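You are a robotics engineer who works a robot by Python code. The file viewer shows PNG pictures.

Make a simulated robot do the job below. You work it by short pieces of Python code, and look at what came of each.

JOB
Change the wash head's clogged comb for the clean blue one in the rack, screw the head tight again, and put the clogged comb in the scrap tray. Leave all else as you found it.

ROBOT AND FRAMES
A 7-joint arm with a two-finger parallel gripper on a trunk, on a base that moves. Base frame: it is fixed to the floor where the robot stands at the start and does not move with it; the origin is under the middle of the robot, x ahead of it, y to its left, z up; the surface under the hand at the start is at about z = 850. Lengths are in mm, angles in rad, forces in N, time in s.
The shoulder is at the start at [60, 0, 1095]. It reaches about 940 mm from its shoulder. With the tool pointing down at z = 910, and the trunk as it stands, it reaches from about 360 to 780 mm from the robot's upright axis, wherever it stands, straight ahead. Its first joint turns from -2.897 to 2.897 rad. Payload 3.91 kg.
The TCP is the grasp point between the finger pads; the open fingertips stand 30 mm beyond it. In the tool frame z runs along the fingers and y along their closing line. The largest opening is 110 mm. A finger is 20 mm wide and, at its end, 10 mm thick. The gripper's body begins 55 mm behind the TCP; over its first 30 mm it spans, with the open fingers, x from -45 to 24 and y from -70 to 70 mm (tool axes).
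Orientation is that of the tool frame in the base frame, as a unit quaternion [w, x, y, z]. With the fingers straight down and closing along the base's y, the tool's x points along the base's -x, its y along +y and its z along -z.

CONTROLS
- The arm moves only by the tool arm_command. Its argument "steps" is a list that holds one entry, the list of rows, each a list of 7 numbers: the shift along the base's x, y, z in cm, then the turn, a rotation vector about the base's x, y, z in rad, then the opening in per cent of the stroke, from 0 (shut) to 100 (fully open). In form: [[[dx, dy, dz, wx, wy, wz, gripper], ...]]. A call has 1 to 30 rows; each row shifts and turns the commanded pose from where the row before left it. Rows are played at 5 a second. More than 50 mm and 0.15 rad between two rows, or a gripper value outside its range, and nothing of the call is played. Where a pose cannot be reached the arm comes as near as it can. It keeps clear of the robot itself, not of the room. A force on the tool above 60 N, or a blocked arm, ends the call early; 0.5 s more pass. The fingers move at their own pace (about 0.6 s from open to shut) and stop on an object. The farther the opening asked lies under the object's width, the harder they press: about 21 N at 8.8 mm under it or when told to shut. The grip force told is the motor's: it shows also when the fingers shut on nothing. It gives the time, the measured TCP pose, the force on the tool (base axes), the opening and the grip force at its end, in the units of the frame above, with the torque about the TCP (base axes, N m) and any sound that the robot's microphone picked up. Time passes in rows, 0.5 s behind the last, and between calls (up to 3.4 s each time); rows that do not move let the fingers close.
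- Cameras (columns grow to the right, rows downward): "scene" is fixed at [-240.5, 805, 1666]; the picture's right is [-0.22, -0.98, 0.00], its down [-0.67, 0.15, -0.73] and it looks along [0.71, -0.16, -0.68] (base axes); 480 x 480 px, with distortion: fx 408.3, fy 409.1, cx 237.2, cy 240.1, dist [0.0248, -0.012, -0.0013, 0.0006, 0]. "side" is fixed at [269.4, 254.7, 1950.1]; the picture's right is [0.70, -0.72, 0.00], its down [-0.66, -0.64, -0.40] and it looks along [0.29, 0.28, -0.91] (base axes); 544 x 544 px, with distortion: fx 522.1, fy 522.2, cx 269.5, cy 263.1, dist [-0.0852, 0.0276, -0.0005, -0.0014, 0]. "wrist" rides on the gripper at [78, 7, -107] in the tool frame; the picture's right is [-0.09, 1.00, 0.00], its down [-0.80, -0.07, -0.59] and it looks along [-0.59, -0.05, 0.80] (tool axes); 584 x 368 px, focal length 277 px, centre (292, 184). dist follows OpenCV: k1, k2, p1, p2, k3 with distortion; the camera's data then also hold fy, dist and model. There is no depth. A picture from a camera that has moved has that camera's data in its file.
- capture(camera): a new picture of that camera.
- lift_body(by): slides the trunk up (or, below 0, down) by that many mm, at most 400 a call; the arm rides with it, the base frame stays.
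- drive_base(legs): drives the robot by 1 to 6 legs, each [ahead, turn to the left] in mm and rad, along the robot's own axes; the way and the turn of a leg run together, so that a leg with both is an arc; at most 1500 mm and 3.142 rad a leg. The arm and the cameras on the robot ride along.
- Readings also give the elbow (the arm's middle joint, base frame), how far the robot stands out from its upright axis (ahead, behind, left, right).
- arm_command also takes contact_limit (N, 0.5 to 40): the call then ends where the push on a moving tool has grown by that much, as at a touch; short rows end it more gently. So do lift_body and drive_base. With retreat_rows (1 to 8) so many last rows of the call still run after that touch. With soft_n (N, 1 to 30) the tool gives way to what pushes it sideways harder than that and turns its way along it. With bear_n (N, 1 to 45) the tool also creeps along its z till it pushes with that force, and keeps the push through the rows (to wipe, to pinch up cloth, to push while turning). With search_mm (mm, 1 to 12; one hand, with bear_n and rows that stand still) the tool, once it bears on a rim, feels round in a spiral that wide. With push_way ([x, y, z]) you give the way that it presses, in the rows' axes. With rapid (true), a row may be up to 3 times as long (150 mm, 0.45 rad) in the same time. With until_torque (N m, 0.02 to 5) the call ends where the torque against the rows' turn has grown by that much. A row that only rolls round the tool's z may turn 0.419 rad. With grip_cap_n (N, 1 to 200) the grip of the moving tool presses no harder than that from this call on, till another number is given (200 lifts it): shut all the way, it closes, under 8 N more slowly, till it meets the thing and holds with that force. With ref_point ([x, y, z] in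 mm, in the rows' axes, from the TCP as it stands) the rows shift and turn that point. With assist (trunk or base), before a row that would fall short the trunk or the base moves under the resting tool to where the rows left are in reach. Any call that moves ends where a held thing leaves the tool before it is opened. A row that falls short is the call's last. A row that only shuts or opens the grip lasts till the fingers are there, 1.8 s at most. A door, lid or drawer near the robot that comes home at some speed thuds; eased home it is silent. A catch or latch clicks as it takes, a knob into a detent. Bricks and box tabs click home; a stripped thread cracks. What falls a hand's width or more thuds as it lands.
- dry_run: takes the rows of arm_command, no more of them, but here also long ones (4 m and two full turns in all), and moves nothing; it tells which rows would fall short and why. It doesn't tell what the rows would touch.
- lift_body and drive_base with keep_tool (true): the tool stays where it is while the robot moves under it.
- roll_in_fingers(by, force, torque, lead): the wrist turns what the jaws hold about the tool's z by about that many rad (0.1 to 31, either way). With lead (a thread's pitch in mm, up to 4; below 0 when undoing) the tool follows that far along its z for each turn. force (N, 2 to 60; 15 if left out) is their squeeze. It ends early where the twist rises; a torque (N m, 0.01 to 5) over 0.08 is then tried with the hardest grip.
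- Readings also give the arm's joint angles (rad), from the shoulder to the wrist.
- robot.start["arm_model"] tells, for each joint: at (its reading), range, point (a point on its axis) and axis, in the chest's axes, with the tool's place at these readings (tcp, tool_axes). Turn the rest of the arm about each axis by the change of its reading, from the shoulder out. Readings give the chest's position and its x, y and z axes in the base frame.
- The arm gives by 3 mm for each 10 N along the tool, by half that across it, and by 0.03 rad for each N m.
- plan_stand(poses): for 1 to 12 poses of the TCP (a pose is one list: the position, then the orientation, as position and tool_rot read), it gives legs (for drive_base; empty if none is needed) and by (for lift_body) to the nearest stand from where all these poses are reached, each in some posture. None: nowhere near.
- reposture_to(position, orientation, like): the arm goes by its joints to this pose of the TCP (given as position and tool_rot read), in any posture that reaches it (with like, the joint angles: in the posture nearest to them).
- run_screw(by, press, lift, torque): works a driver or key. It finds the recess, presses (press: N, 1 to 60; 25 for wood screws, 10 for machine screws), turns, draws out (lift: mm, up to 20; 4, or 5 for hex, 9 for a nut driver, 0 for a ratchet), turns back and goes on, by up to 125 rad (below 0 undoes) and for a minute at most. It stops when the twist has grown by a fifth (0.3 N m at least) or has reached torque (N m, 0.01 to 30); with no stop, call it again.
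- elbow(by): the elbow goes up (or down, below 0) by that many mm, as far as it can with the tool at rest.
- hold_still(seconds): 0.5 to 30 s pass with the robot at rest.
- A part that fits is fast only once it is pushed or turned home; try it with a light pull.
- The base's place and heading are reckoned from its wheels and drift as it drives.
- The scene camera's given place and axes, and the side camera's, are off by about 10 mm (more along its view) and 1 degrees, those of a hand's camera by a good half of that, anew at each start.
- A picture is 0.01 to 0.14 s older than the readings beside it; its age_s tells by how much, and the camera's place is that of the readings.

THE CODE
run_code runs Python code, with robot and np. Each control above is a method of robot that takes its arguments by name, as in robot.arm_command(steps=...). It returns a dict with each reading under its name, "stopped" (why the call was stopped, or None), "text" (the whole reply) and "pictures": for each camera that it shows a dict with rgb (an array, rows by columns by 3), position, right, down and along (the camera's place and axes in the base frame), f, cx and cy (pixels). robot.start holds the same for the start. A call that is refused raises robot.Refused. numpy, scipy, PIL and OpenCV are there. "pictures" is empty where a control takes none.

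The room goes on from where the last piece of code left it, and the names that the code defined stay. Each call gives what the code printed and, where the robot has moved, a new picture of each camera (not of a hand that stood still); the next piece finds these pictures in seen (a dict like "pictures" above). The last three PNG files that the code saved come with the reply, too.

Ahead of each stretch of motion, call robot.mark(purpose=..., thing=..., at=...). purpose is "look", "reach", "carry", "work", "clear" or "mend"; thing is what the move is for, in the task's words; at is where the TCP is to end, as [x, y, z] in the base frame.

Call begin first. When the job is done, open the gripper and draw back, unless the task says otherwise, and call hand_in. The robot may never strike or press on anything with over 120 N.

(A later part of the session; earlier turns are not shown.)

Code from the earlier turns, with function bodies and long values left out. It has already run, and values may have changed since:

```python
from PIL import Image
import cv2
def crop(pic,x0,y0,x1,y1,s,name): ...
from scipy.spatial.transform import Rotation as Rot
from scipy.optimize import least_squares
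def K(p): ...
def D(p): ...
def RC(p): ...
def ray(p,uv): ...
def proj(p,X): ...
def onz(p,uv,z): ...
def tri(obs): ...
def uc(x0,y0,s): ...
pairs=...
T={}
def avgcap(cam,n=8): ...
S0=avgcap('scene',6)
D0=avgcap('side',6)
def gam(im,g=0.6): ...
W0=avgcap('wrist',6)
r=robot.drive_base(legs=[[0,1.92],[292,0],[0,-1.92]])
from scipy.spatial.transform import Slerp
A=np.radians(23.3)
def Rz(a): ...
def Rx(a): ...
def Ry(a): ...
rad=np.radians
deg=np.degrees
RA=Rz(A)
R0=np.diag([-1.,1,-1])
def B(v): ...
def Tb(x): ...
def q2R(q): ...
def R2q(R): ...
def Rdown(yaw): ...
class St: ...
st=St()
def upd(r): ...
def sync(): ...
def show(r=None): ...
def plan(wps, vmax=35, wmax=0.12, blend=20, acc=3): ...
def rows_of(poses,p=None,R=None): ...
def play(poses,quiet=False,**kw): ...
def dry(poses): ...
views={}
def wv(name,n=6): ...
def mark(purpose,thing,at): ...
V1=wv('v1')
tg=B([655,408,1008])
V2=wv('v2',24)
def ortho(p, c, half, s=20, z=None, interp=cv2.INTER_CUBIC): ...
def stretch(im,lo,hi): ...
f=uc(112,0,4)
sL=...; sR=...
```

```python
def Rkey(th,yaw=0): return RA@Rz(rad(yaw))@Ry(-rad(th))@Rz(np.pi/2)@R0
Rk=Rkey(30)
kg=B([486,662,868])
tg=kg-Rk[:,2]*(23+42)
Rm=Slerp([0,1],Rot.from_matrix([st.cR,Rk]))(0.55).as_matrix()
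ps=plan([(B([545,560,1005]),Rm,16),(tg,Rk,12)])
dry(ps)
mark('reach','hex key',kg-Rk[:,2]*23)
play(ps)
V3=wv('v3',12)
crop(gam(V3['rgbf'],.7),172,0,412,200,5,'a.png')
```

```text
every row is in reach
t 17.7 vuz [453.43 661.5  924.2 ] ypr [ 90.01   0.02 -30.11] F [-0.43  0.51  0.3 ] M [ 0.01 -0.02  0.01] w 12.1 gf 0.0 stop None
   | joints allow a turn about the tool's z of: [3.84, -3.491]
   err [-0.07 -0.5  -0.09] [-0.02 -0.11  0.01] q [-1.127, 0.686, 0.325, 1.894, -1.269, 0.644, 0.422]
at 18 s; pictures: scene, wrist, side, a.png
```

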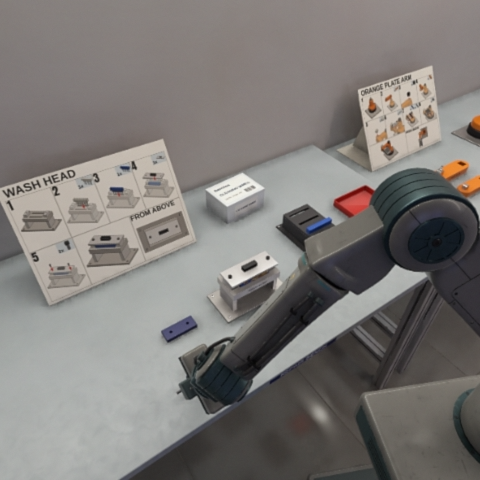

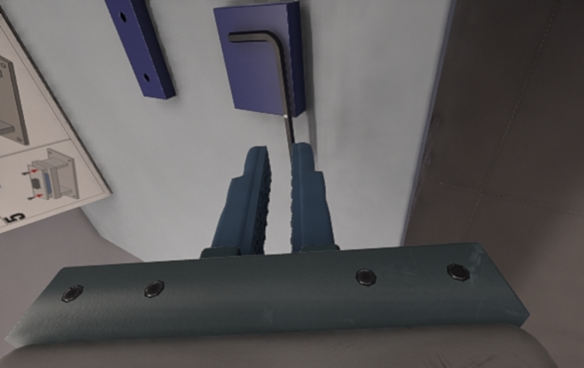

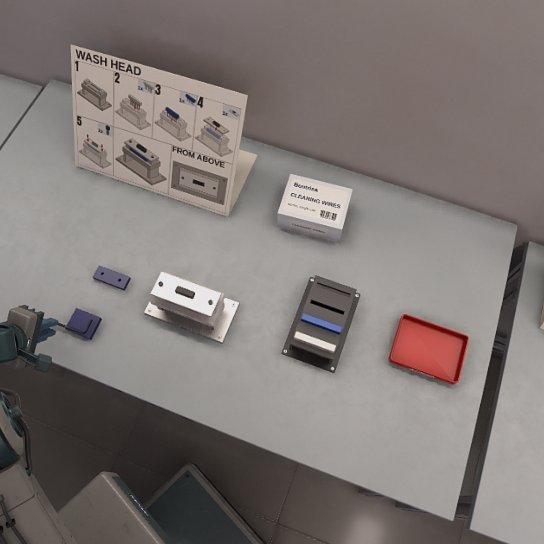

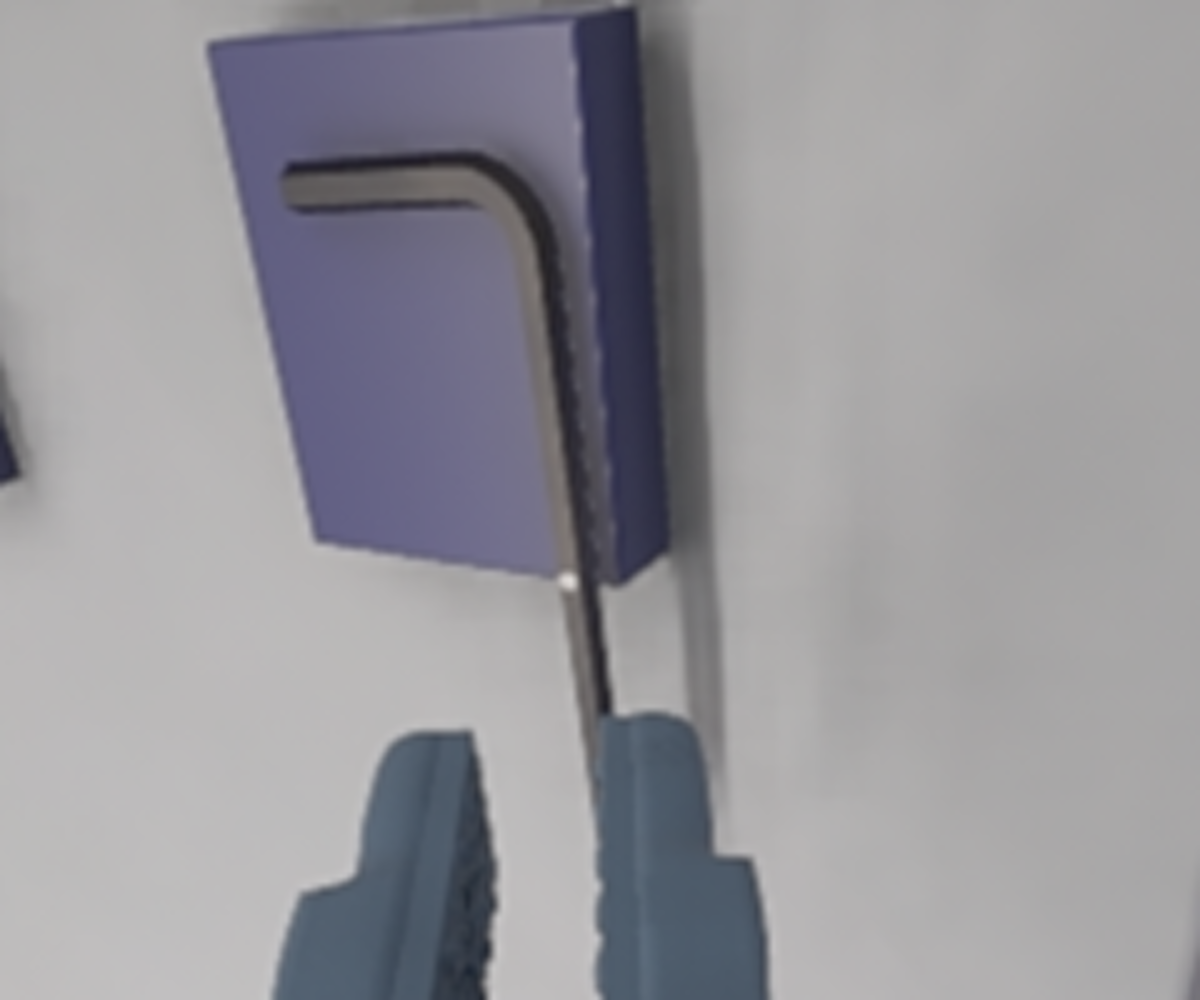

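```python
from scipy.ndimage import map_coordinates
def samp(im,pts): return np.stack([map_coordinates(im[...,c],[pts[...,1],pts[...,0]],order=3,mode='nearest') for c in range(3)],-1)
def edge_pts(p,a,b,h=2.0,m=2.5):
    im=p.get('rgbf',p['rgb']).astype(float); a=np.array(a,float);b=np.array(b,float); L=np.linalg.norm(b-a); d=(b-a)/L; n=np.array([-d[1],d[0]])
    ts=np.arange(m,L-m,.5); os_=np.arange(-h,h+.01,.1)
    pts=a+ts[:,None,None]*d+os_[None,:,None]*n
    g=np.linalg.norm(np.gradient(samp(im,pts),axis=1),axis=2)
    w=np.clip(g-.5*g.max(1,keepdims=True),0,None); o=(w*os_).sum(1)/w.sum(1)
    q=a+ts[:,None]*d+o[:,None]*n
    H,W=im.shape[:2]
    return q[(q[:,0]>1.5)&(q[:,0]<W-2.5)&(q[:,1]>1.5)&(q[:,1]<H-2.5)]
def fitline(q):
    for i in range(3):
        c=q.mean(0); n=np.linalg.svd(q-c)[2][1]; e=(q-c)@n; q=q[np.abs(e)<=max(2*e.std(),.25)]
    return np.r_[n,-n@c]
def refine_poly(p,poly,h=1.8):
    poly=np.array(poly,float)
    for it in range(2):
        ls=[fitline(edge_pts(p,poly[i],poly[(i+1)%len(poly)],h)) for i in range(len(poly))]
        poly=np.array([(lambda x:x[:2]/x[2])(np.cross(ls[i-1],ls[i])) for i in range(len(poly))])
    return poly
def blob(p,uv,r=7):
    im=p.get('rgbf',p['rgb']).astype(float).sum(2); x,y=int(round(uv[0])),int(round(uv[1]))
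    s=im[y-r:y+r+1,x-r:x+r+1]; bg=np.percentile(s,70); w=np.clip((bg-s)/(bg-s.min()),0,1); w=np.clip((w-.25)/.5,0,1)
    n,lab=cv2.connectedComponents((w>0).astype(np.uint8)); w=w*(lab==lab[r,r])
    Y,X=np.mgrid[y-r:y+r+1,x-r:x+r+1]; return np.array([(w*X).sum(),(w*Y).sum()])/w.sum()
def zoom(p,x0,y0,x1,y1,s,pts=(),g=.6,lines=()):
    im=gam(p.get('rgbf',p['rgb'])[y0:y1,x0:x1],g); c=cv2.resize(im,None,fx=s,fy=s,interpolation=cv2.INTER_CUBIC)
    f=lambda q:(int(round((q[0]-x0+.5)*s-.5)),int(round((q[1]-y0+.5)*s-.5)))
    for q in pts: cv2.drawMarker(c,f(q),(255,0,0),cv2.MARKER_CROSS,9,1)
    for l in lines: cv2.polylines(c,[np.array([f(q) for q in l])],False,(0,255,0),1,cv2.LINE_AA)
    return c
def sv(im,n): Image.fromarray(im).save(n)
sv(zoom(V1,490,0,584,160,7),'a.png'); sv(zoom(V2,464,0,584,70,8),'b.png'); sv(zoom(V3,95,0,195,110,8),'c.png')
```

```text
at 18 s; pictures: a.png, b.png, c.png
```

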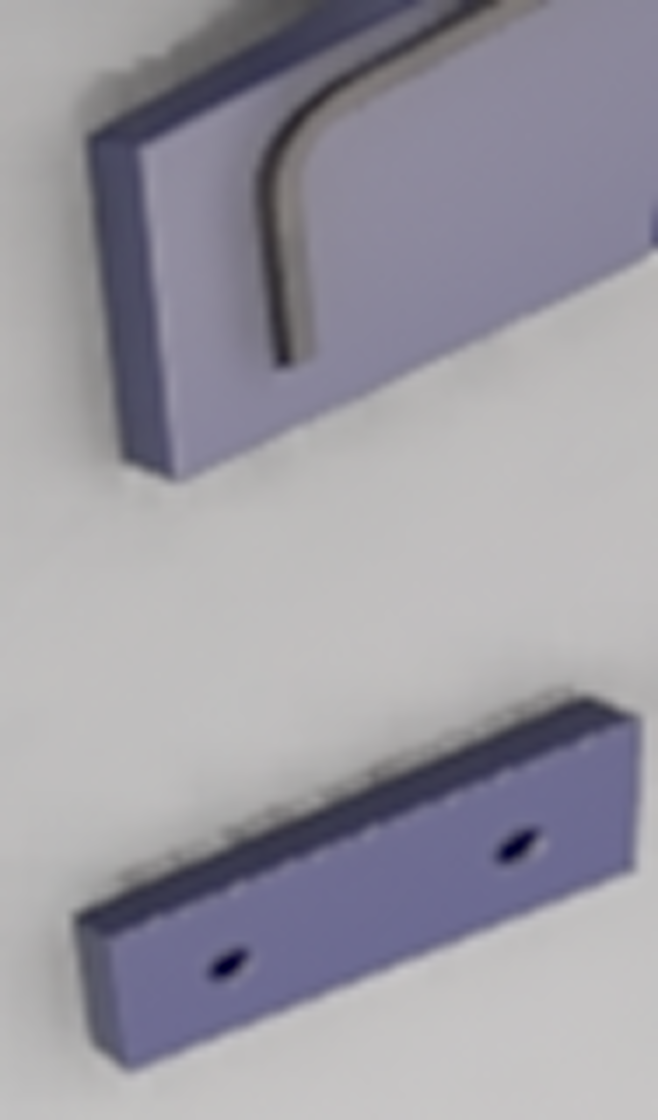

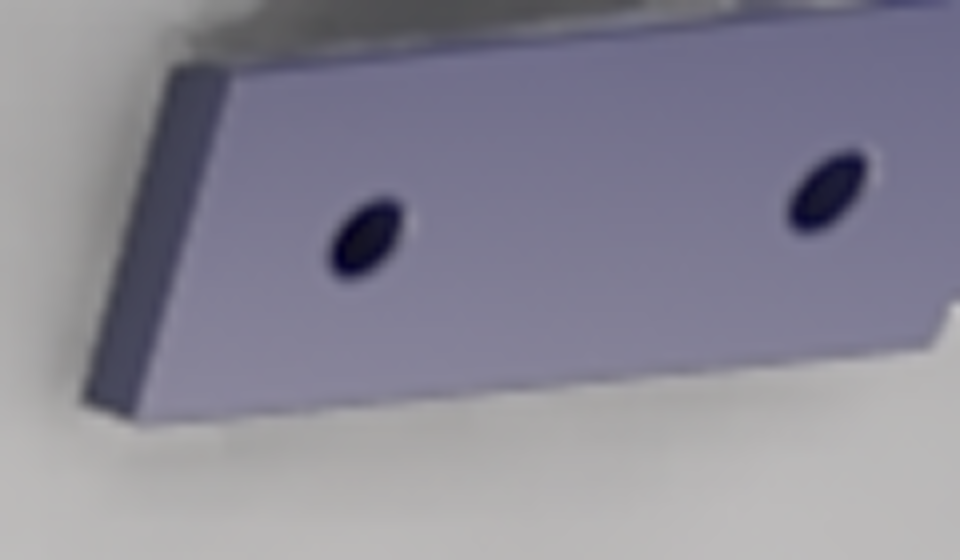

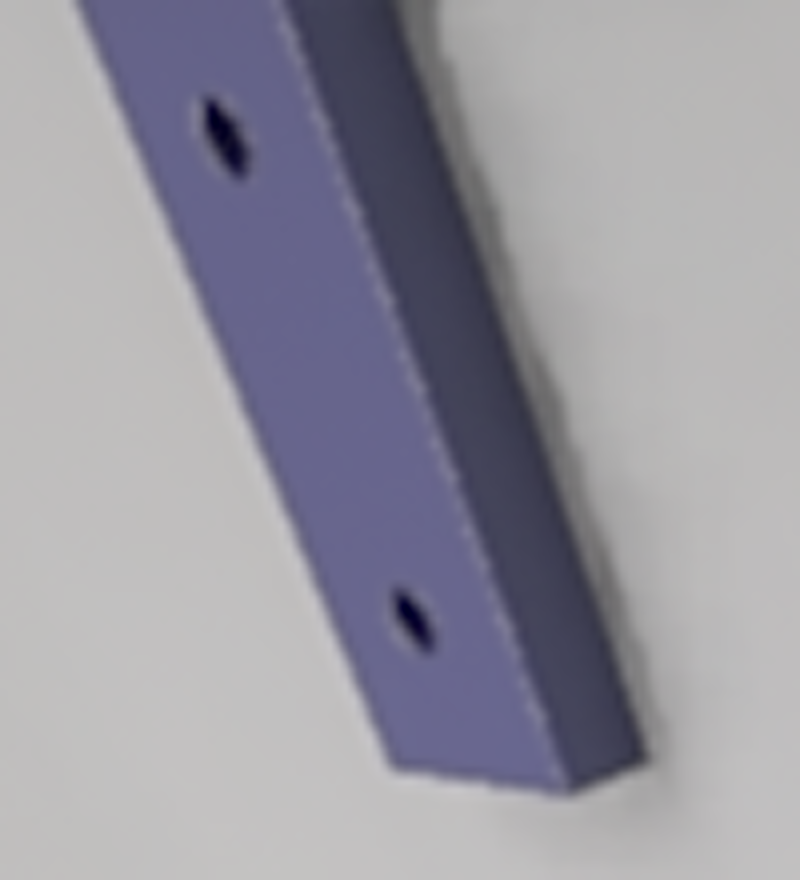

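```python
# nominal camera in the tool frame
cp0=np.mean([v['R'].T@(v['position']-v['tcp']) for v in (V1,V3)],0); print(cp0, V3['R'].T@(V3['position']-V3['tcp']))
print([Rot.from_matrix(v['R'].T@RC(v)).as_rotvec()*1000 for v in (V1,V2,V3)], Rot.from_matrix(R0.T@RC(W0)).as_rotvec()*1000)
ax=np.array(robot.start['arm_model']['tool_axes']).T
print(ax.T@(W0['position']-(np.array(robot.start['arm_model']['tcp'])+[0,0,1095])))
OBS=[]  # (view, name, uv, sigma)
def add(view,f,d,s=.5):
    for k,uv in d.items(): OBS.append((view,k,np.array(f(*uv)),s))
idf=lambda u,v:(u,v)
add('v1',uc(490,0,7),{'blk_FR':(141,150),'blk_BR':(176,482),'blk_FR0':(87,137),'blk_BR0':(122,460),'hol_FR':(106,938),'hol_BR':(130,1072),'hol_BL':(634,868),'hol_FL':(641,717),'hol_FL0':(590,695),'hol_FR0':(73,917),'hol_BR0':(93,1048),'holeR':(229,965),'holeL':(519,846)})
add('v2',uc(464,0,8),{'hol_FR':(233,72),'hol_BR':(134,427),'hol_BR0':(80,405),'hol_FR0':(175,62),'hol_BL':(933,346),'holeR':(369,239),'holeL':(830,193)})
add('v3',uc(95,0,8),{'hol_BL':(392,768),'hol_FL':(570,796),'hol_FL0':(651,761),'holeR':(224,138),'holeL':(412,622)})
f3=uc(172,0,5)
pl=refine_poly(V3,[f3(*q) for q in [(208,45),(573,20),(617,586),(315,540)]]); print(pl)
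add('v3',idf,dict(zip(['blk_BR','blk_FR','blk_FL','blk_BL'],pl)))
add('v3',f3,{'blk_FR0':(636,7),'blk_FL0':(669,552)})
f2=uc(112,0,4)
pl=refine_poly(V2,[f2(*q) for q in [(180,174),(1199,72),(1147,458),(302,531)]],1.2); print(pl)
add('v2',idf,dict(zip(['cov_FR','cov_FL','cov_BL','cov_BR'],pl)))
# screw tops: centres read in the rectified picture
OBS.append(('v2','screwL',proj(V2,B(sL+[.2,.15,0]))[0],.4)); OBS.append(('v2','screwR',proj(V2,B(sR+[.2,-.55,0]))[0],.4))
add('v2',f2,{'bolt_FR':(249,31)})
add('v1',uc(292,0,4),{'base_FL':(597,542),'base_FR':(68,779),'bolt_FL':(579,587),'bolt_FR':(106,795)})
add('v1',idf,{'rack_sFL':(246.5,239)},.8); add('v2',idf,{'rack_sFL':(20,55),'rack_sBL':(116,209.5)},.8)
for k,(a,b) in pairs.items():
    OBS.append(('side',k,np.array(a),.6)); OBS.append(('scene',k,np.array(b),.6))
views['side']=D0; views['scene']=S0
sv(np.hstack([zoom(V1,160,140,200,180,10),zoom(V1,370,120,410,160,10)]),'a.png')
sv(np.vstack([zoom(V2,230,130,330,170,10),zoom(V3,230,130,330,170,10)]),'b.png')
```

```text
[  77.57    6.91 -107.64] [  77.5     6.7  -108.13]
[array([-480.16, -525.3 , 1598.95]), array([-482.67, -528.03, 1595.25]), array([-479.85, -526.32, 1598.09])] [-480.74 -527.36 1597.06]
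[  78.39    6.43 -107.41]
[[212.13   7.16]
 [285.79   3.46]
 [295.41 117.26]
 [234.43 108.22]]
[[156.07  42.86]
 [411.42  17.87]
 [398.06 114.31]
 [186.46 132.5 ]]
at 18 s; pictures: a.png, b.png
```

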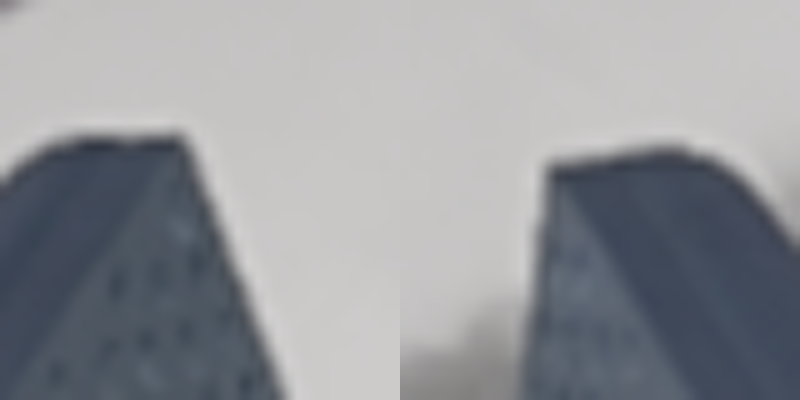

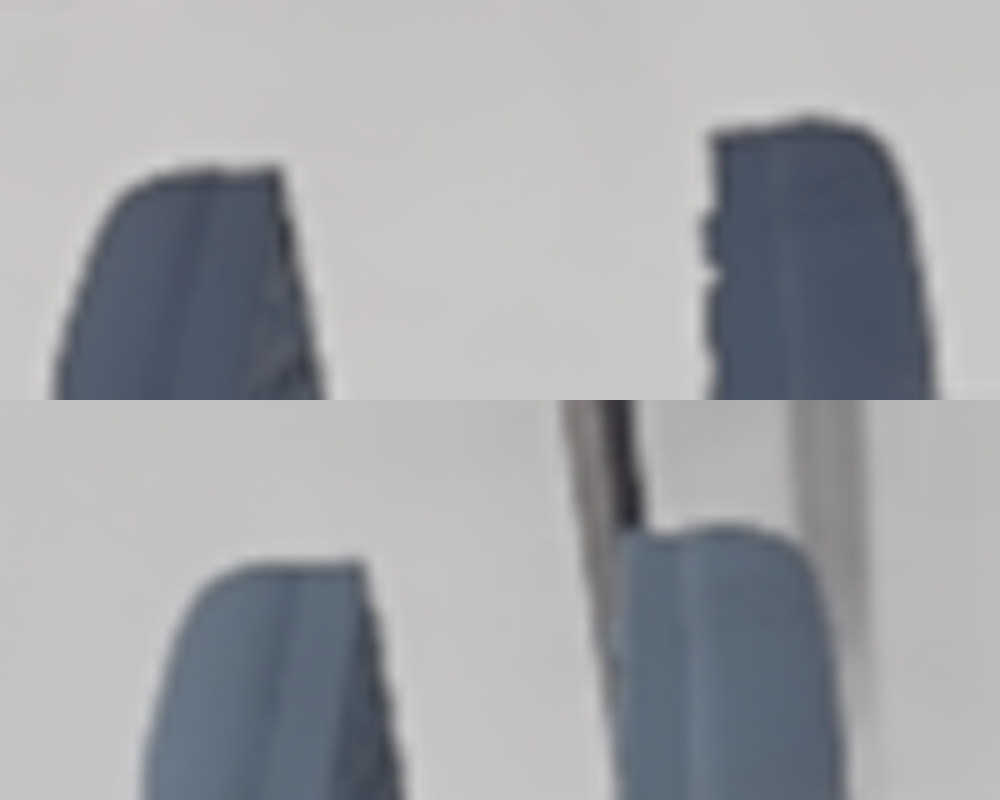

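```python
FOBS=[(-55.0,uc(160,140,10)(186,133)),(55.0,uc(370,120,10)(148,163)),(-10.55,uc(230,130,10)(282,166)),(10.55,uc(230,130,10)(709,131)),(-6.05,uc(230,130,10)(363,160)),(6.05,uc(230,130,10)(620,135))]
def nominal():
    ws=[v for v in views.values() if 'tcp' in v]
    return np.mean([v['R'].T@(v['position']-v['tcp']) for v in ws]+[np.array([78,7,-107.])]*2+[np.array([78.39,6.43,-107.41])],0), Rot.from_matrix([v['R'].T@RC(v) for v in ws]+[R0.T@RC(W0)]*2).mean().as_matrix()
cp0,cR0=nominal()
par={'z0':850.,'hv':626,'hu':610,'ha':0,'hl':42,'hw':15,'hz':864,'hs':22,'bv':507,'bu':616,'ba':0,'bl':30,'bw':25,'bz':865,
 'wv':627,'wu':407,'wa':0,'cl':70,'cw':27,'cz':945,'ss':57,'sz':950,'pl':95,'pw':48,'pz':854,'bi':8,'boz':855,'fx':9,'fz':30,'fd':0.3}
for c in ('cam','side','scene'):
    for i in range(6): par[c+str(i)]=0.
PRI={'fx':(9,1.5),'fz':(30,.7),'fd':(0.3,.5),'z0':(850,1.5)}
for i in range(6):
    PRI['cam%d'%i]=(0,5 if i<3 else .6); PRI['side%d'%i]=PRI['scene%d'%i]=(0,20 if i<3 else 1.5)
def mpoint(q,n):
    def loc(p,dv,du,z): a=rad(q[p+'a']); return np.array([q[p+'v']+dv*np.cos(a)-du*np.sin(a),q[p+'u']+dv*np.sin(a)+du*np.cos(a),z])
    if n in('holeL','holeR'): return loc('h',0,q['hs']*(1 if n[-1]=='L' else -1),q['hz'])
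    if n in('screwL','screwR'): return loc('w',0,q['ss']*(1 if n[-1]=='L' else -1),q['sz'])
    k,_,c=n.partition('_')
    if k in('hol','blk','cov','base','bolt'):
        a=1 if c[0]=='B' else -1; b=1 if c[1]=='L' else -1; lo=c.endswith('0')
        if k=='hol': return loc('h',a*q['hw'],b*q['hl'],q['z0'] if lo else q['hz'])
        if k=='blk': return loc('b',a*q['bw'],b*q['bl'],q['z0'] if lo else q['bz'])
        if k=='cov': return loc('w',a*q['cw'],b*q['cl'],q['cz'])
        if k=='base': return loc('w',a*q['pw'],b*q['pl'],q['pz'])
        if k=='bolt': return loc('w',a*(q['pw']-q['bi']),b*(q['pl']-q['bi']),q['boz'])
    return np.array([q[n+'.%d'%i] for i in range(3)])
def toolpose(v): R=RC(v)@cR0.T; return v['position']-R@cp0,R
def corr(name_or_view,q=None):
    q=q or par; name=name_or_view if isinstance(name_or_view,str) else None
    v=views[name] if name else name_or_view; o=dict(v)
    if 'dist' in v:
        c='side' if v['rgb'].shape[0]==544 else 'scene'; d=np.array([q[c+str(i)] for i in range(6)])
        o['position']=v['position']+d[:3]; M=Rot.from_rotvec(rad(d[3:])).as_matrix()@RC(v)
    else:
        d=np.array([q['cam%d'%i] for i in range(6)]); t,R=toolpose(v)
        o['position']=t+R@(cp0+d[:3]); M=R@Rot.from_rotvec(rad(d[3:])).as_matrix()@cR0; o['t']=t;o['Rt']=R
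    o['right'],o['down'],o['along']=M.T; return o
def toolcam(q=None):
    q=q or par; d=np.array([q['cam%d'%i] for i in range(6)]); M=Rot.from_rotvec(rad(d[3:])).as_matrix()@cR0
    return dict(position=cp0+d[:3],right=M[:,0],down=M[:,1],along=M[:,2],f=V1['f'],cx=V1['cx'],cy=V1['cy'])
def BA(verbose=True):
    for v,n,uv,s in OBS:
        try: mpoint(par,n)
        except KeyError:
            ob=[(corr(a),c) for a,b,c,_ in OBS if b==n]
            X=Tb(tri(ob)[0]) if len(ob)>1 else Tb(onz(*ob[0],870))
            for i in range(3): par[n+'.%d'%i]=X[i]
    keys=list(par); vs=sorted(set(o[0] for o in OBS)); grp={v:[o for o in OBS if o[0]==v] for v in vs}
    def res(x):
        q=dict(zip(keys,x)); out=[]
        for v in vs:
            g=grp[v]; X=np.array([mpoint(q,o[1]) for o in g])@RA.T
            out.append(((proj(corr(v,q),X)-np.array([o[2] for o in g]))/np.array([o[3] for o in g])[:,None]).ravel())
        out.append(((proj(toolcam(q),[[q['fx'],y+np.sign(y)*q['fd'],q['fz']] for y,_ in FOBS])-np.array([o[1] for o in FOBS]))/.5).ravel())
        out.append([(q[k]-m)/s for k,(m,s) in PRI.items()])
        return np.concatenate(out)
    s=least_squares(res,[par[k] for k in keys],loss='soft_l1',f_scale=2,max_nfev=40); par.update(zip(keys,s.x))
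    sd=dict(zip(keys,np.sqrt(np.diag(np.linalg.pinv(s.jac.T@s.jac))))); e=res(s.x); i=0
    for v in vs:
        g=grp[v]; ee=e[i:i+2*len(g)].reshape(-1,2)*np.array([o[3] for o in g])[:,None]; i+=2*len(g)
        print(v,'rms %.2f'%np.sqrt((ee**2).mean()),[(o[1],x.round(1).tolist()) for o,x in zip(g,ee) if np.abs(x).max()>1])
    print('fing',e[i:i+2*len(FOBS)]*.5)
    if verbose: print(', '.join('%s %.2f±%.2f'%(k,par[k],sd[k]) for k in keys))
BA()
```

```text
scene rms 0.24 []
side rms 0.28 []
v1 rms 0.29 []
v2 rms 0.26 []
v3 rms 0.33 []
fing [-0.34  0.17  0.11 -0.37  0.27  0.06 -0.29 -0.01  0.44 -0.04  0.23  0.3 ]
z0 850.06±0.67, hv 623.77±0.32, hu 613.26±0.41, ha -0.33±0.20, hl 39.59±0.15, hw 15.59±0.14, hz 860.76±0.62, hs 22.05±0.17, bv 503.61±0.44, bu 621.04±0.49, ba -0.54±0.21, bl 30.78±0.16, bw 25.41±0.18, bz 863.08±0.72, wv 623.10±0.58, wu 413.65±0.16, wa -0.39±0.10, cl 67.76±0.47, cw 26.26±0.23, cz 944.89±1.33, ss 56.01±0.43, sz 949.86±1.37, pl 93.94±0.37, pw 48.98±0.63, pz 853.56±1.22, bi 9.98±0.39, boz 858.07±1.18, fx 10.32±0.56, fz 30.55±0.68, fd 0.84±0.16, cam0 2.11±0.76, cam1 6.65±0.24, cam2 5.37±0.77, cam3 -0.12±0.06, cam4 0.18±0.13, cam5 0.32±0.06, side0 -2.25±7.94, side1 -8.48±7.04, side2 1.15±5.67, side3 -0.27±0.39, side4 0.52±0.40, side5 -0.18±0.17, scene0 -2.66±5.55, scene1 -6.46±6.20, scene2 4.93±6.91, scene3 -0.76±0.36, scene4 0.40±0.45, scene5 0.96±0.20, rack_sFL.0 604.12±0.74, rack_sFL.1 186.26±1.35, rack_sFL.2 853.94±1.75, rack_sBL.0 778.90±1.94, rack_sBL.1 186.45±1.89, rack_sBL.2 854.85±2.61, keylong.0 480.65±1.38, keylong.1 696.60±1.25, keylong.2 869.06±2.82, keyshort.0 516.46±1.34, keyshort.1 604.89±1.14, keyshort.2 867.11±2.67, keybend.0 485.61±1.30, keybend.1 606.66±1.15, keybend.2 866.27±2.68, rack_sFR.0 603.55±1.83, rack_sFR.1 80.25±2.18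, rack_sFR.2 853.87±3.99, blue_BL.0 677.73±1.91, blue_BL.1 176.06±1.64, blue_BL.2 918.18±3.40, blue_BR.0 676.30±2.02, blue_BR.1 90.08±2.06, blue_BR.2 917.32±3.70, blue_FR.0 665.36±1.97, blue_FR.1 90.22±2.04, blue_FR.2 915.43±3.69, blue_FL.0 665.74±1.85, blue_FL.1 176.62±1.63, blue_FL.2 917.23±3.36, tray_BL.0 767.67±3.13, tray_BL.1 -28.01±3.27, tray_BL.2 868.29±5.31, tray_BR.0 766.78±3.65, tray_BR.1 -173.91±4.82, tray_BR.2 870.88±6.38, tray_FR.0 658.98±2.76, tray_FR.1 -172.54±4.46, tray_FR.2 871.96±5.87, tray_FL.0 660.03±2.36, tray_FL.1 -24.19±2.97, tray_FL.2 869.76±4.78
at 18 s; pictures: none, as the robot has not moved
```

```python
def grid(im,c,half,s,step=10):
    hv,hu=(half,half) if np.isscalar(half) else half; im=im.copy()
    for v in np.arange(np.ceil((c[0]-hv)/step)*step,c[0]+hv,step):
        y=int(round((c[0]+hv-v)*s-.5)); cv2.putText(im,'%g'%v,(0,y+4),0,.4,(255,255,0),1)
        for u in np.arange(np.ceil((c[1]-hu)/step)*step,c[1]+hu,step):
            x=int(round((c[1]+hu-u)*s-.5)); cv2.drawMarker(im,(x,y),(0,255,0),cv2.MARKER_CROSS,7,1); cv2.putText(im,'%g'%u,(x-12,10),0,.4,(255,255,0),1)
    return im
def top(p,c,half,s,step=10,g=.6): return grid(gam(ortho(p,c,half,s),g),c,half,s,step)
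sv(top(corr('v3'),(500,640,par['bz']+4),(25,50),13,5),'a.png')
sv(top(corr('v1'),(500,640,par['bz']+4),(25,50),13,5),'b.png')
```

```text
at 18 s; pictures: a.png, b.png
```

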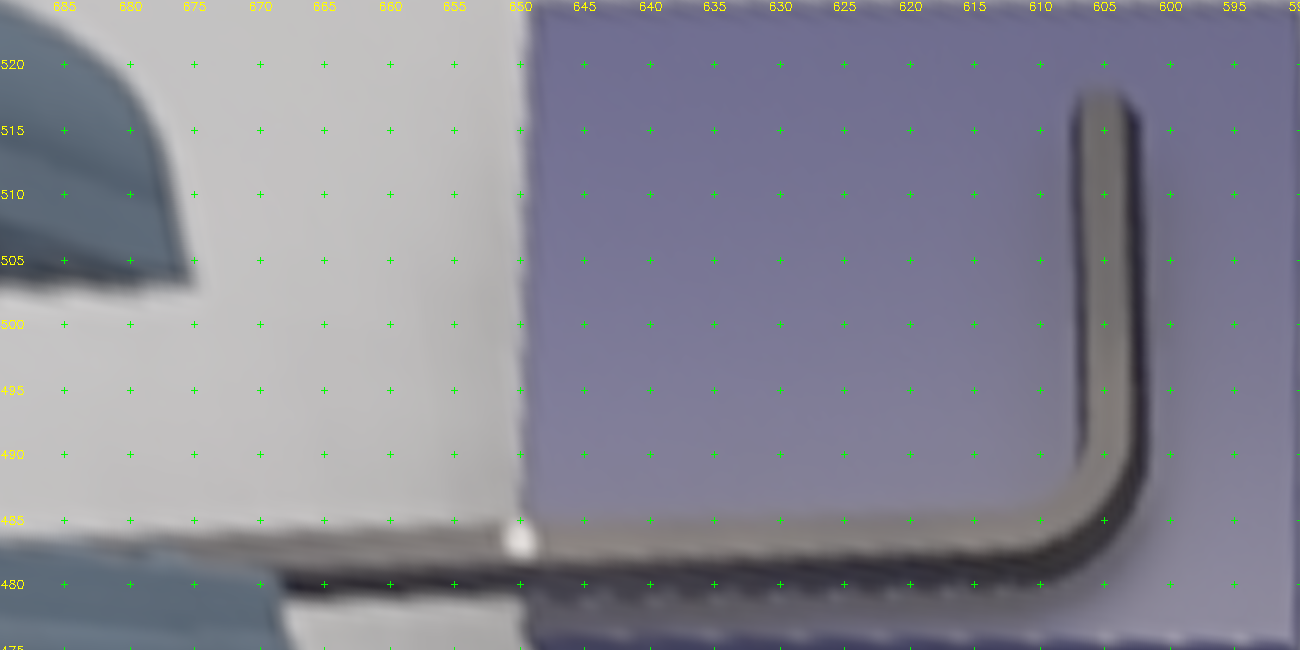

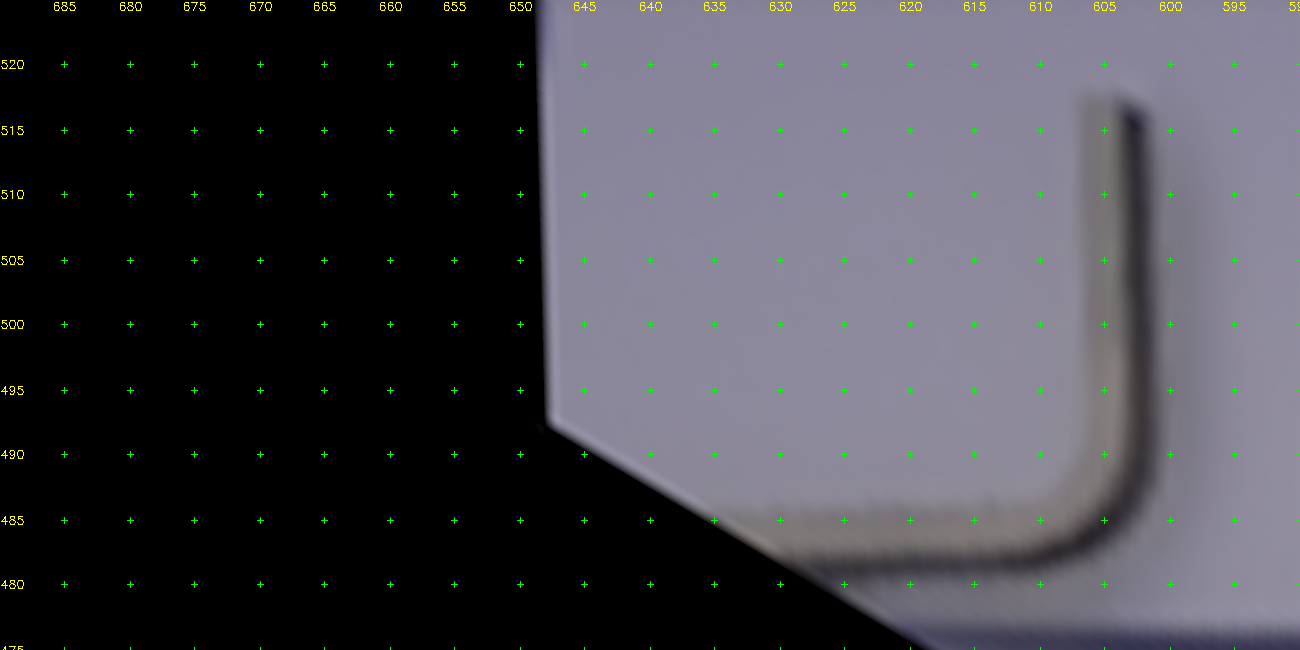

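```python
Rk=Rkey(30,1.4); kg=B([482.6,667,865.1]); key_tcp=kg-Rk[:,2]*23.2
print(Tb(corr('v3')['t']-st.cp))
mark('reach','hex key',key_tcp)
play(plan([(key_tcp-Rk[:,2]*18,Rk,9.1),(key_tcp,Rk,9.1)],vmax=6,blend=4,acc=2),contact_limit=5)
V4=wv('v4',8); c4=corr('v4'); print(Tb(c4['t']-st.cp))
sv(zoom(V4,172,0,412,200,5),'a.png')
sv(top(c4,(500,640,par['bz']+4),(25,50),13,5),'b.png')
```

```text
[-0.38 -0.13  0.82]
t 20.0 vuz [471.18 666.81 884.8 ] ypr [ 91.14  -0.04 -30.03] F [ 0.6  -0.37 -0.8 ] M [-0.04 -0.04 -0.02] w 10.2 gf 0.1 stop None
   | joints allow a turn about the tool's z of: [4.189, -3.491]
   err [ 0.18  0.09 -0.39] [ 0.04 -0.03 -0.26] q [-1.14, 0.782, 0.281, 1.843, -1.354, 0.595, 0.468]
[ 0.49  0.03 -0.71]
at 20 s; pictures: scene, wrist, side, a.png, b.png
```

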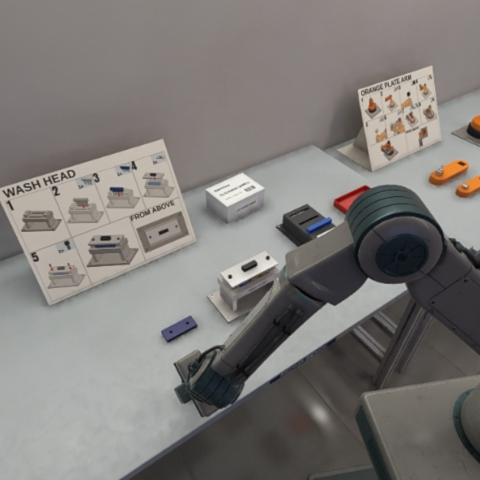

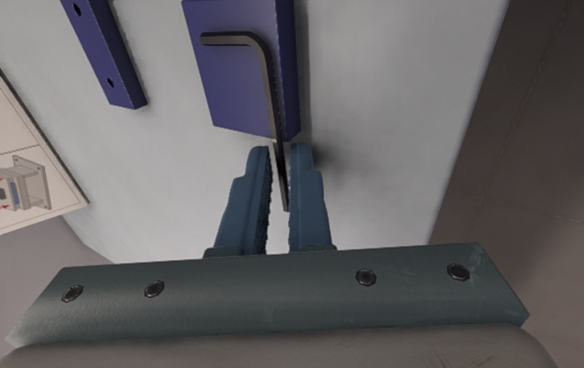

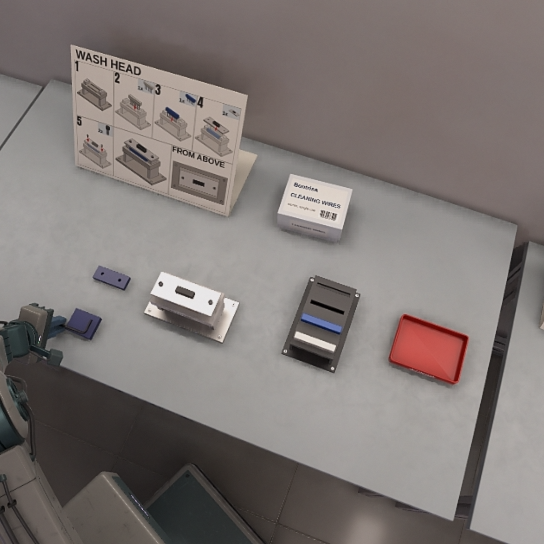

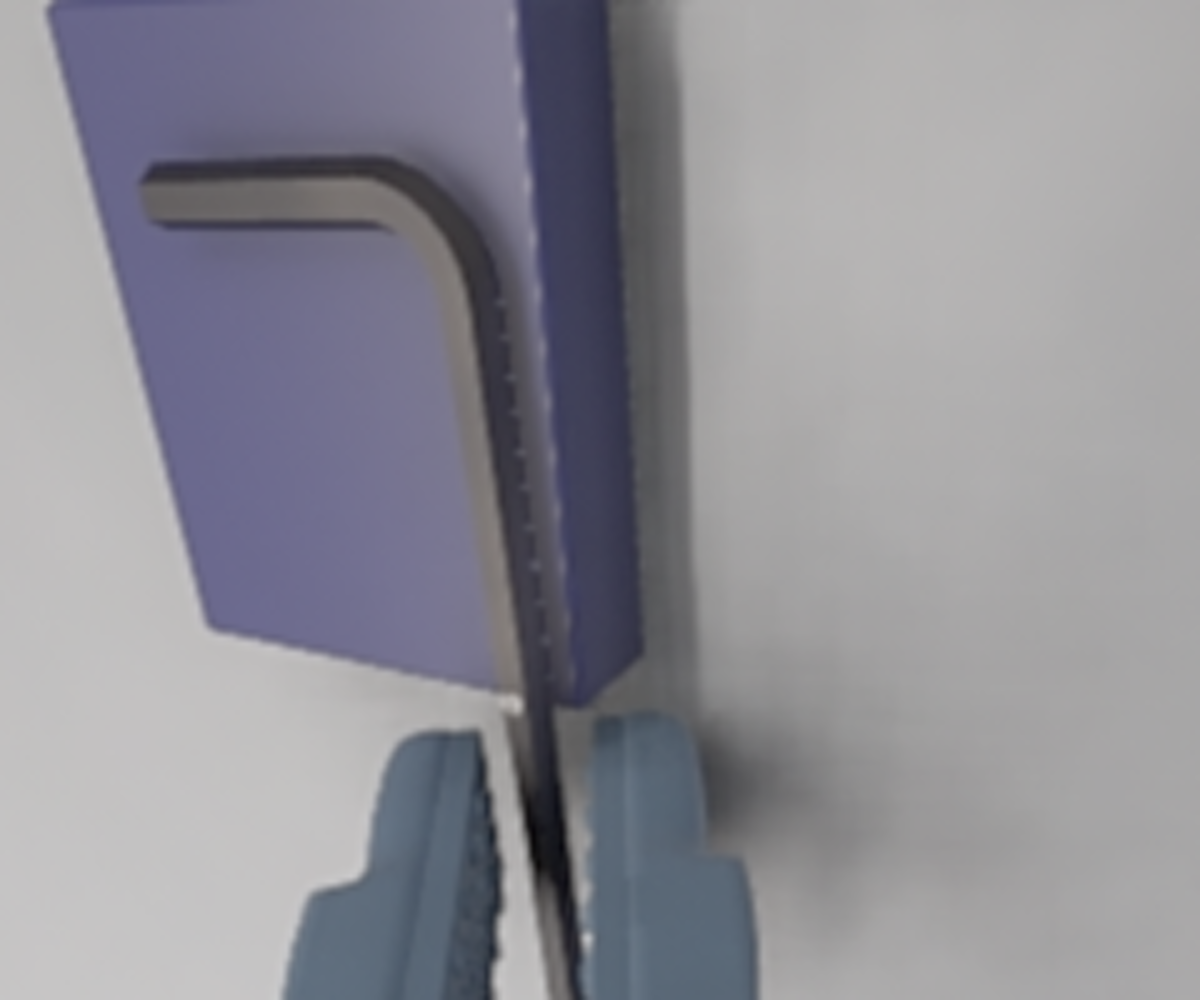

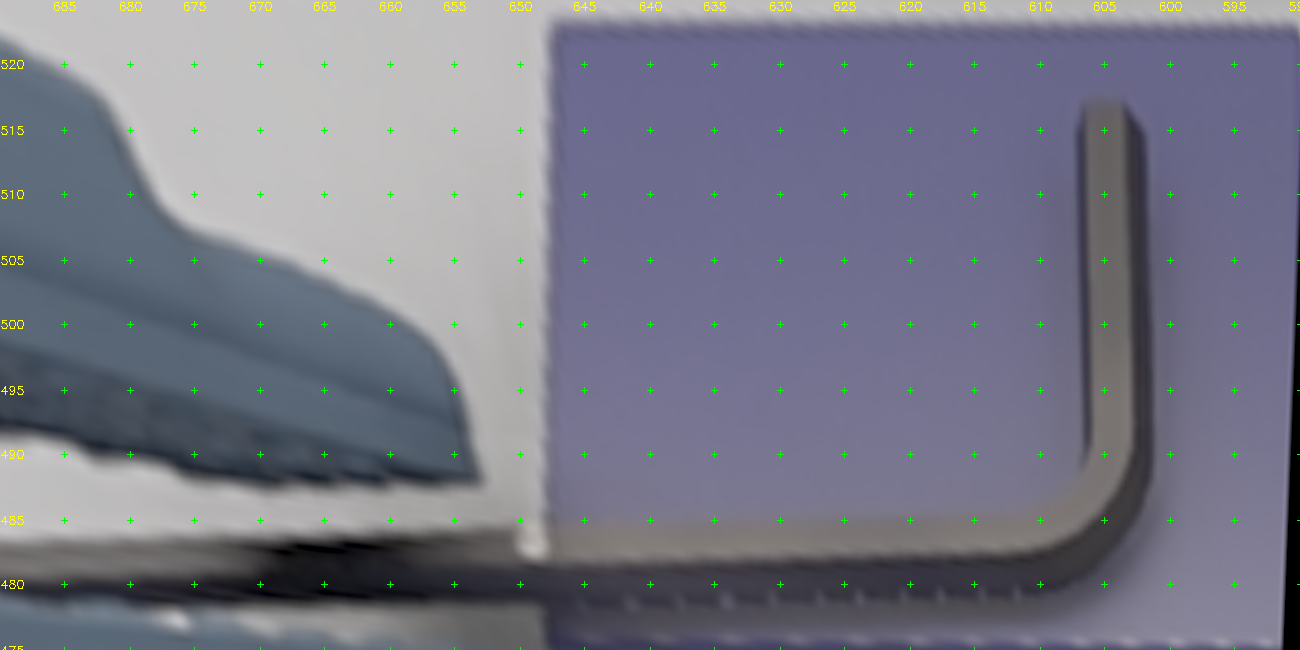

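```python
def grip(g,n=1,**kw): return play([(st.cp,st.cR,g)]*n,**kw)
grip(0)
V5=wv('v5',8); c5=corr('v5'); print(Tb(c5['t']-st.cp))
key_home=(st.cp.copy(),st.cR.copy())
sv(top(c5,(500,640,par['bz']+4),(25,50),13,5),'b.png')
def Ruse(al): return RA@Rz(rad(al+180))@Ry(np.pi/2)@Ry(-rad(30))@Rz(np.pi/2)@R0
tip_t=c4['Rt'].T@(B([517.2,604.9,865.1])-c4['t']); print('tip in tool',tip_t)
SL=B(mpoint(par,'screwL')); SR=B(mpoint(par,'screwR'))
Ru=Ruse(-30); tg=SL+[0,0,8]-Ru@tip_t
sl=Slerp([0,1],Rot.from_matrix([st.cR,Ru]))
ps=plan([(st.cp+[0,0,25],st.cR,0),(B([500,590,1010]),sl(.4).as_matrix(),0),(tg+[0,0,25],sl(.97).as_matrix(),0),(tg,Ru,0)],wmax=.14,blend=15)
def report(ps,pts):
    for p,R,g in ps: print(Tb(p).round(0),*[Tb(p+R@np.array(x)).round(0) for x in pts])
report(ps,[tip_t,cp0,[0,-70,-55]]); dry(ps)
```

```text
t 20.6 vuz [471.39 667.04 884.7 ] ypr [ 91.12   0.05 -30.09] F [ 0.18 -0.84  0.8 ] M [-0.03 -0.01  0.02] w 4.4 gf 20.9 stop None
   | mean force: [0.06, -0.01, 0.49]
   | joints allow a turn about the tool's z of: [4.189, -3.491]
   err [ 0.39  0.33 -0.49] [-0.05 -0.09 -0.28] q [-1.14, 0.784, 0.281, 1.841, -1.353, 0.599, 0.466]
[ 0.75  0.24 -0.71]
tip in tool [ 62.79 -28.75  38.98]
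[471. 667. 893.] [517. 605. 874.] [413. 587. 982.] [504. 668. 976.]
[472. 665. 909.] [518. 604. 890.] [415. 586. 999.] [505. 667. 991.]
[474. 658. 922.] [525. 599. 907.] [ 426.  582. 1019.] [ 509.  669. 1003.]
[478. 648. 934.] [534. 593. 923.] [ 439.  578. 1039.] [ 513.  670. 1013.]
[481. 639. 946.] [542. 589. 939.] [ 451.  576. 1059.] [ 516.  671. 1022.]
[485. 630. 958.] [550. 584. 954.] [ 463.  575. 1077.] [ 517.  672. 1030.]
[489. 620. 970.] [557. 581. 968.] [ 474.  575. 1094.] [ 518.  672. 1037.]
[492. 611. 983.] [564. 578. 982.] [ 484.  577. 1110.] [ 518.  671. 1043.]
[496. 602. 995.] [570. 576. 995.] [ 494.  579. 1125.] [ 517.  670. 1048.]
[ 499.  592. 1007.] [ 576.  573. 1008.] [ 502.  582. 1139.] [ 515.  666. 1053.]
[ 505.  579. 1011.] [ 583.  568. 1012.] [ 511.  582. 1144.] [ 515.  659. 1050.]
[ 511.  565. 1013.] [ 590.  561. 1012.] [ 520.  581. 1144.] [ 514.  649. 1044.]
[ 518.  551. 1014.] [ 597.  554. 1012.] [ 527.  580. 1143.] [ 513.  637. 1037.]
[ 524.  537. 1016.] [ 603.  547. 1011.] [ 533.  579. 1141.] [ 512.  624. 1031.]
[ 531.  523. 1017.] [ 608.  540. 1009.] [ 538.  577. 1138.] [ 511.  610. 1025.]
[ 537.  509. 1018.] [ 612.  532. 1007.] [ 542.  574. 1134.] [ 509.  594. 1019.]
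[ 543.  495. 1020.] [ 616.  523. 1004.] [ 545.  571. 1128.] [ 508.  576. 1013.]
[ 550.  481. 1021.] [ 619.  514. 1001.] [ 546.  567. 1122.] [ 507.  558. 1008.]
[ 556.  467. 1023.] [621. 504. 997.] [ 546.  561. 1116.] [ 506.  538. 1004.]
[ 563.  453. 1024.] [624. 493. 994.] [ 546.  554. 1108.] [ 506.  516. 1000.]
[ 569.  438. 1026.] [625. 481. 990.] [ 544.  545. 1100.] [506. 494. 997.]
[ 574.  427. 1024.] [626. 471. 983.] [ 542.  538. 1090.] [506. 475. 992.]
[ 575.  425. 1010.] [624. 470. 967.] [ 539.  537. 1071.] [505. 468. 977.]
[ 575.  425. 1002.] [623. 470. 958.] [ 537.  537. 1062.] [504. 466. 969.]
every row is in reach
at 21 s; pictures: scene, wrist, side, b.png
```

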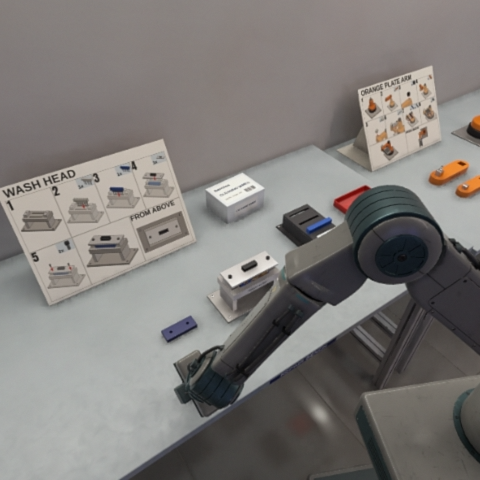

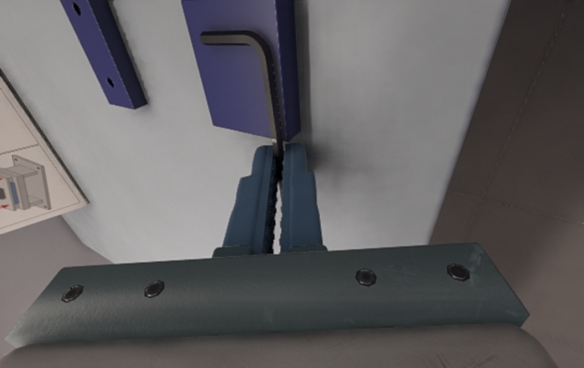

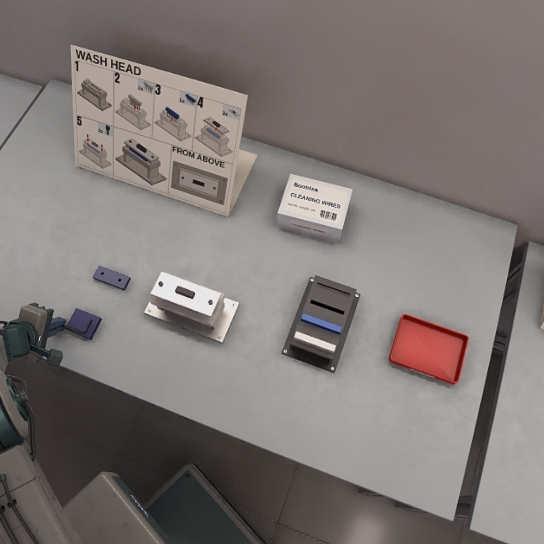

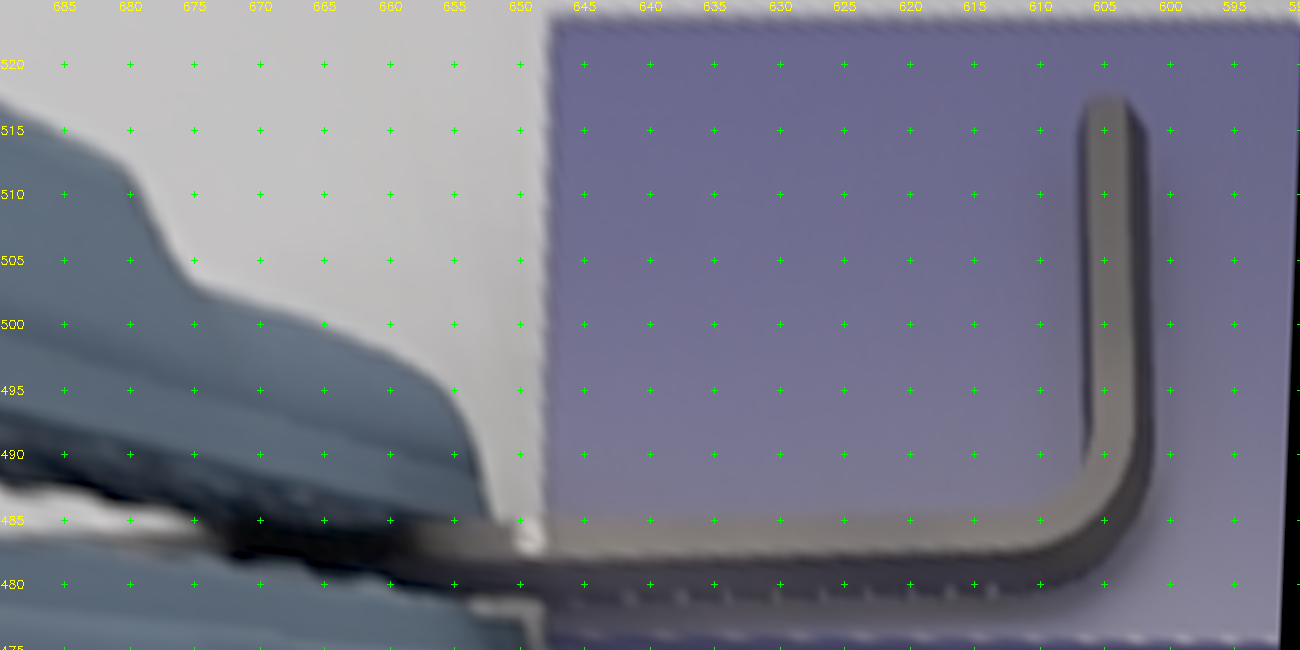

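```python
mark('carry','hex key to the left screw',tg)
play(ps)
V6=wv('v6',10); c6=corr('v6'); print(Tb(c6['t']-st.cp))
sv(zoom(V6,122,0,362,200,5,pts=[proj(c6,SL)[0],proj(toolcam(),tip_t)[0]]),'a.png')
```

```text
t 25.9 vuz [ 576.28  422.4  1002.6 ] ypr [-120.08    0.27   60.09] F [ 0.42 -0.29 -1.  ] M [0.01 0.01 0.01] w 4.4 gf 21.0 stop None
   | joints allow a turn about the tool's z of: [5.236, -0.873]
   err [ 0.98 -2.57  0.35] [ 0.19 -0.21 -0.08] q [-0.728, 0.602, 0.377, 2.082, -1.772, 1.089, -2.173]
[ 0.66 -0.77 -0.4 ]
at 26 s; pictures: scene, wrist, side, a.png
```

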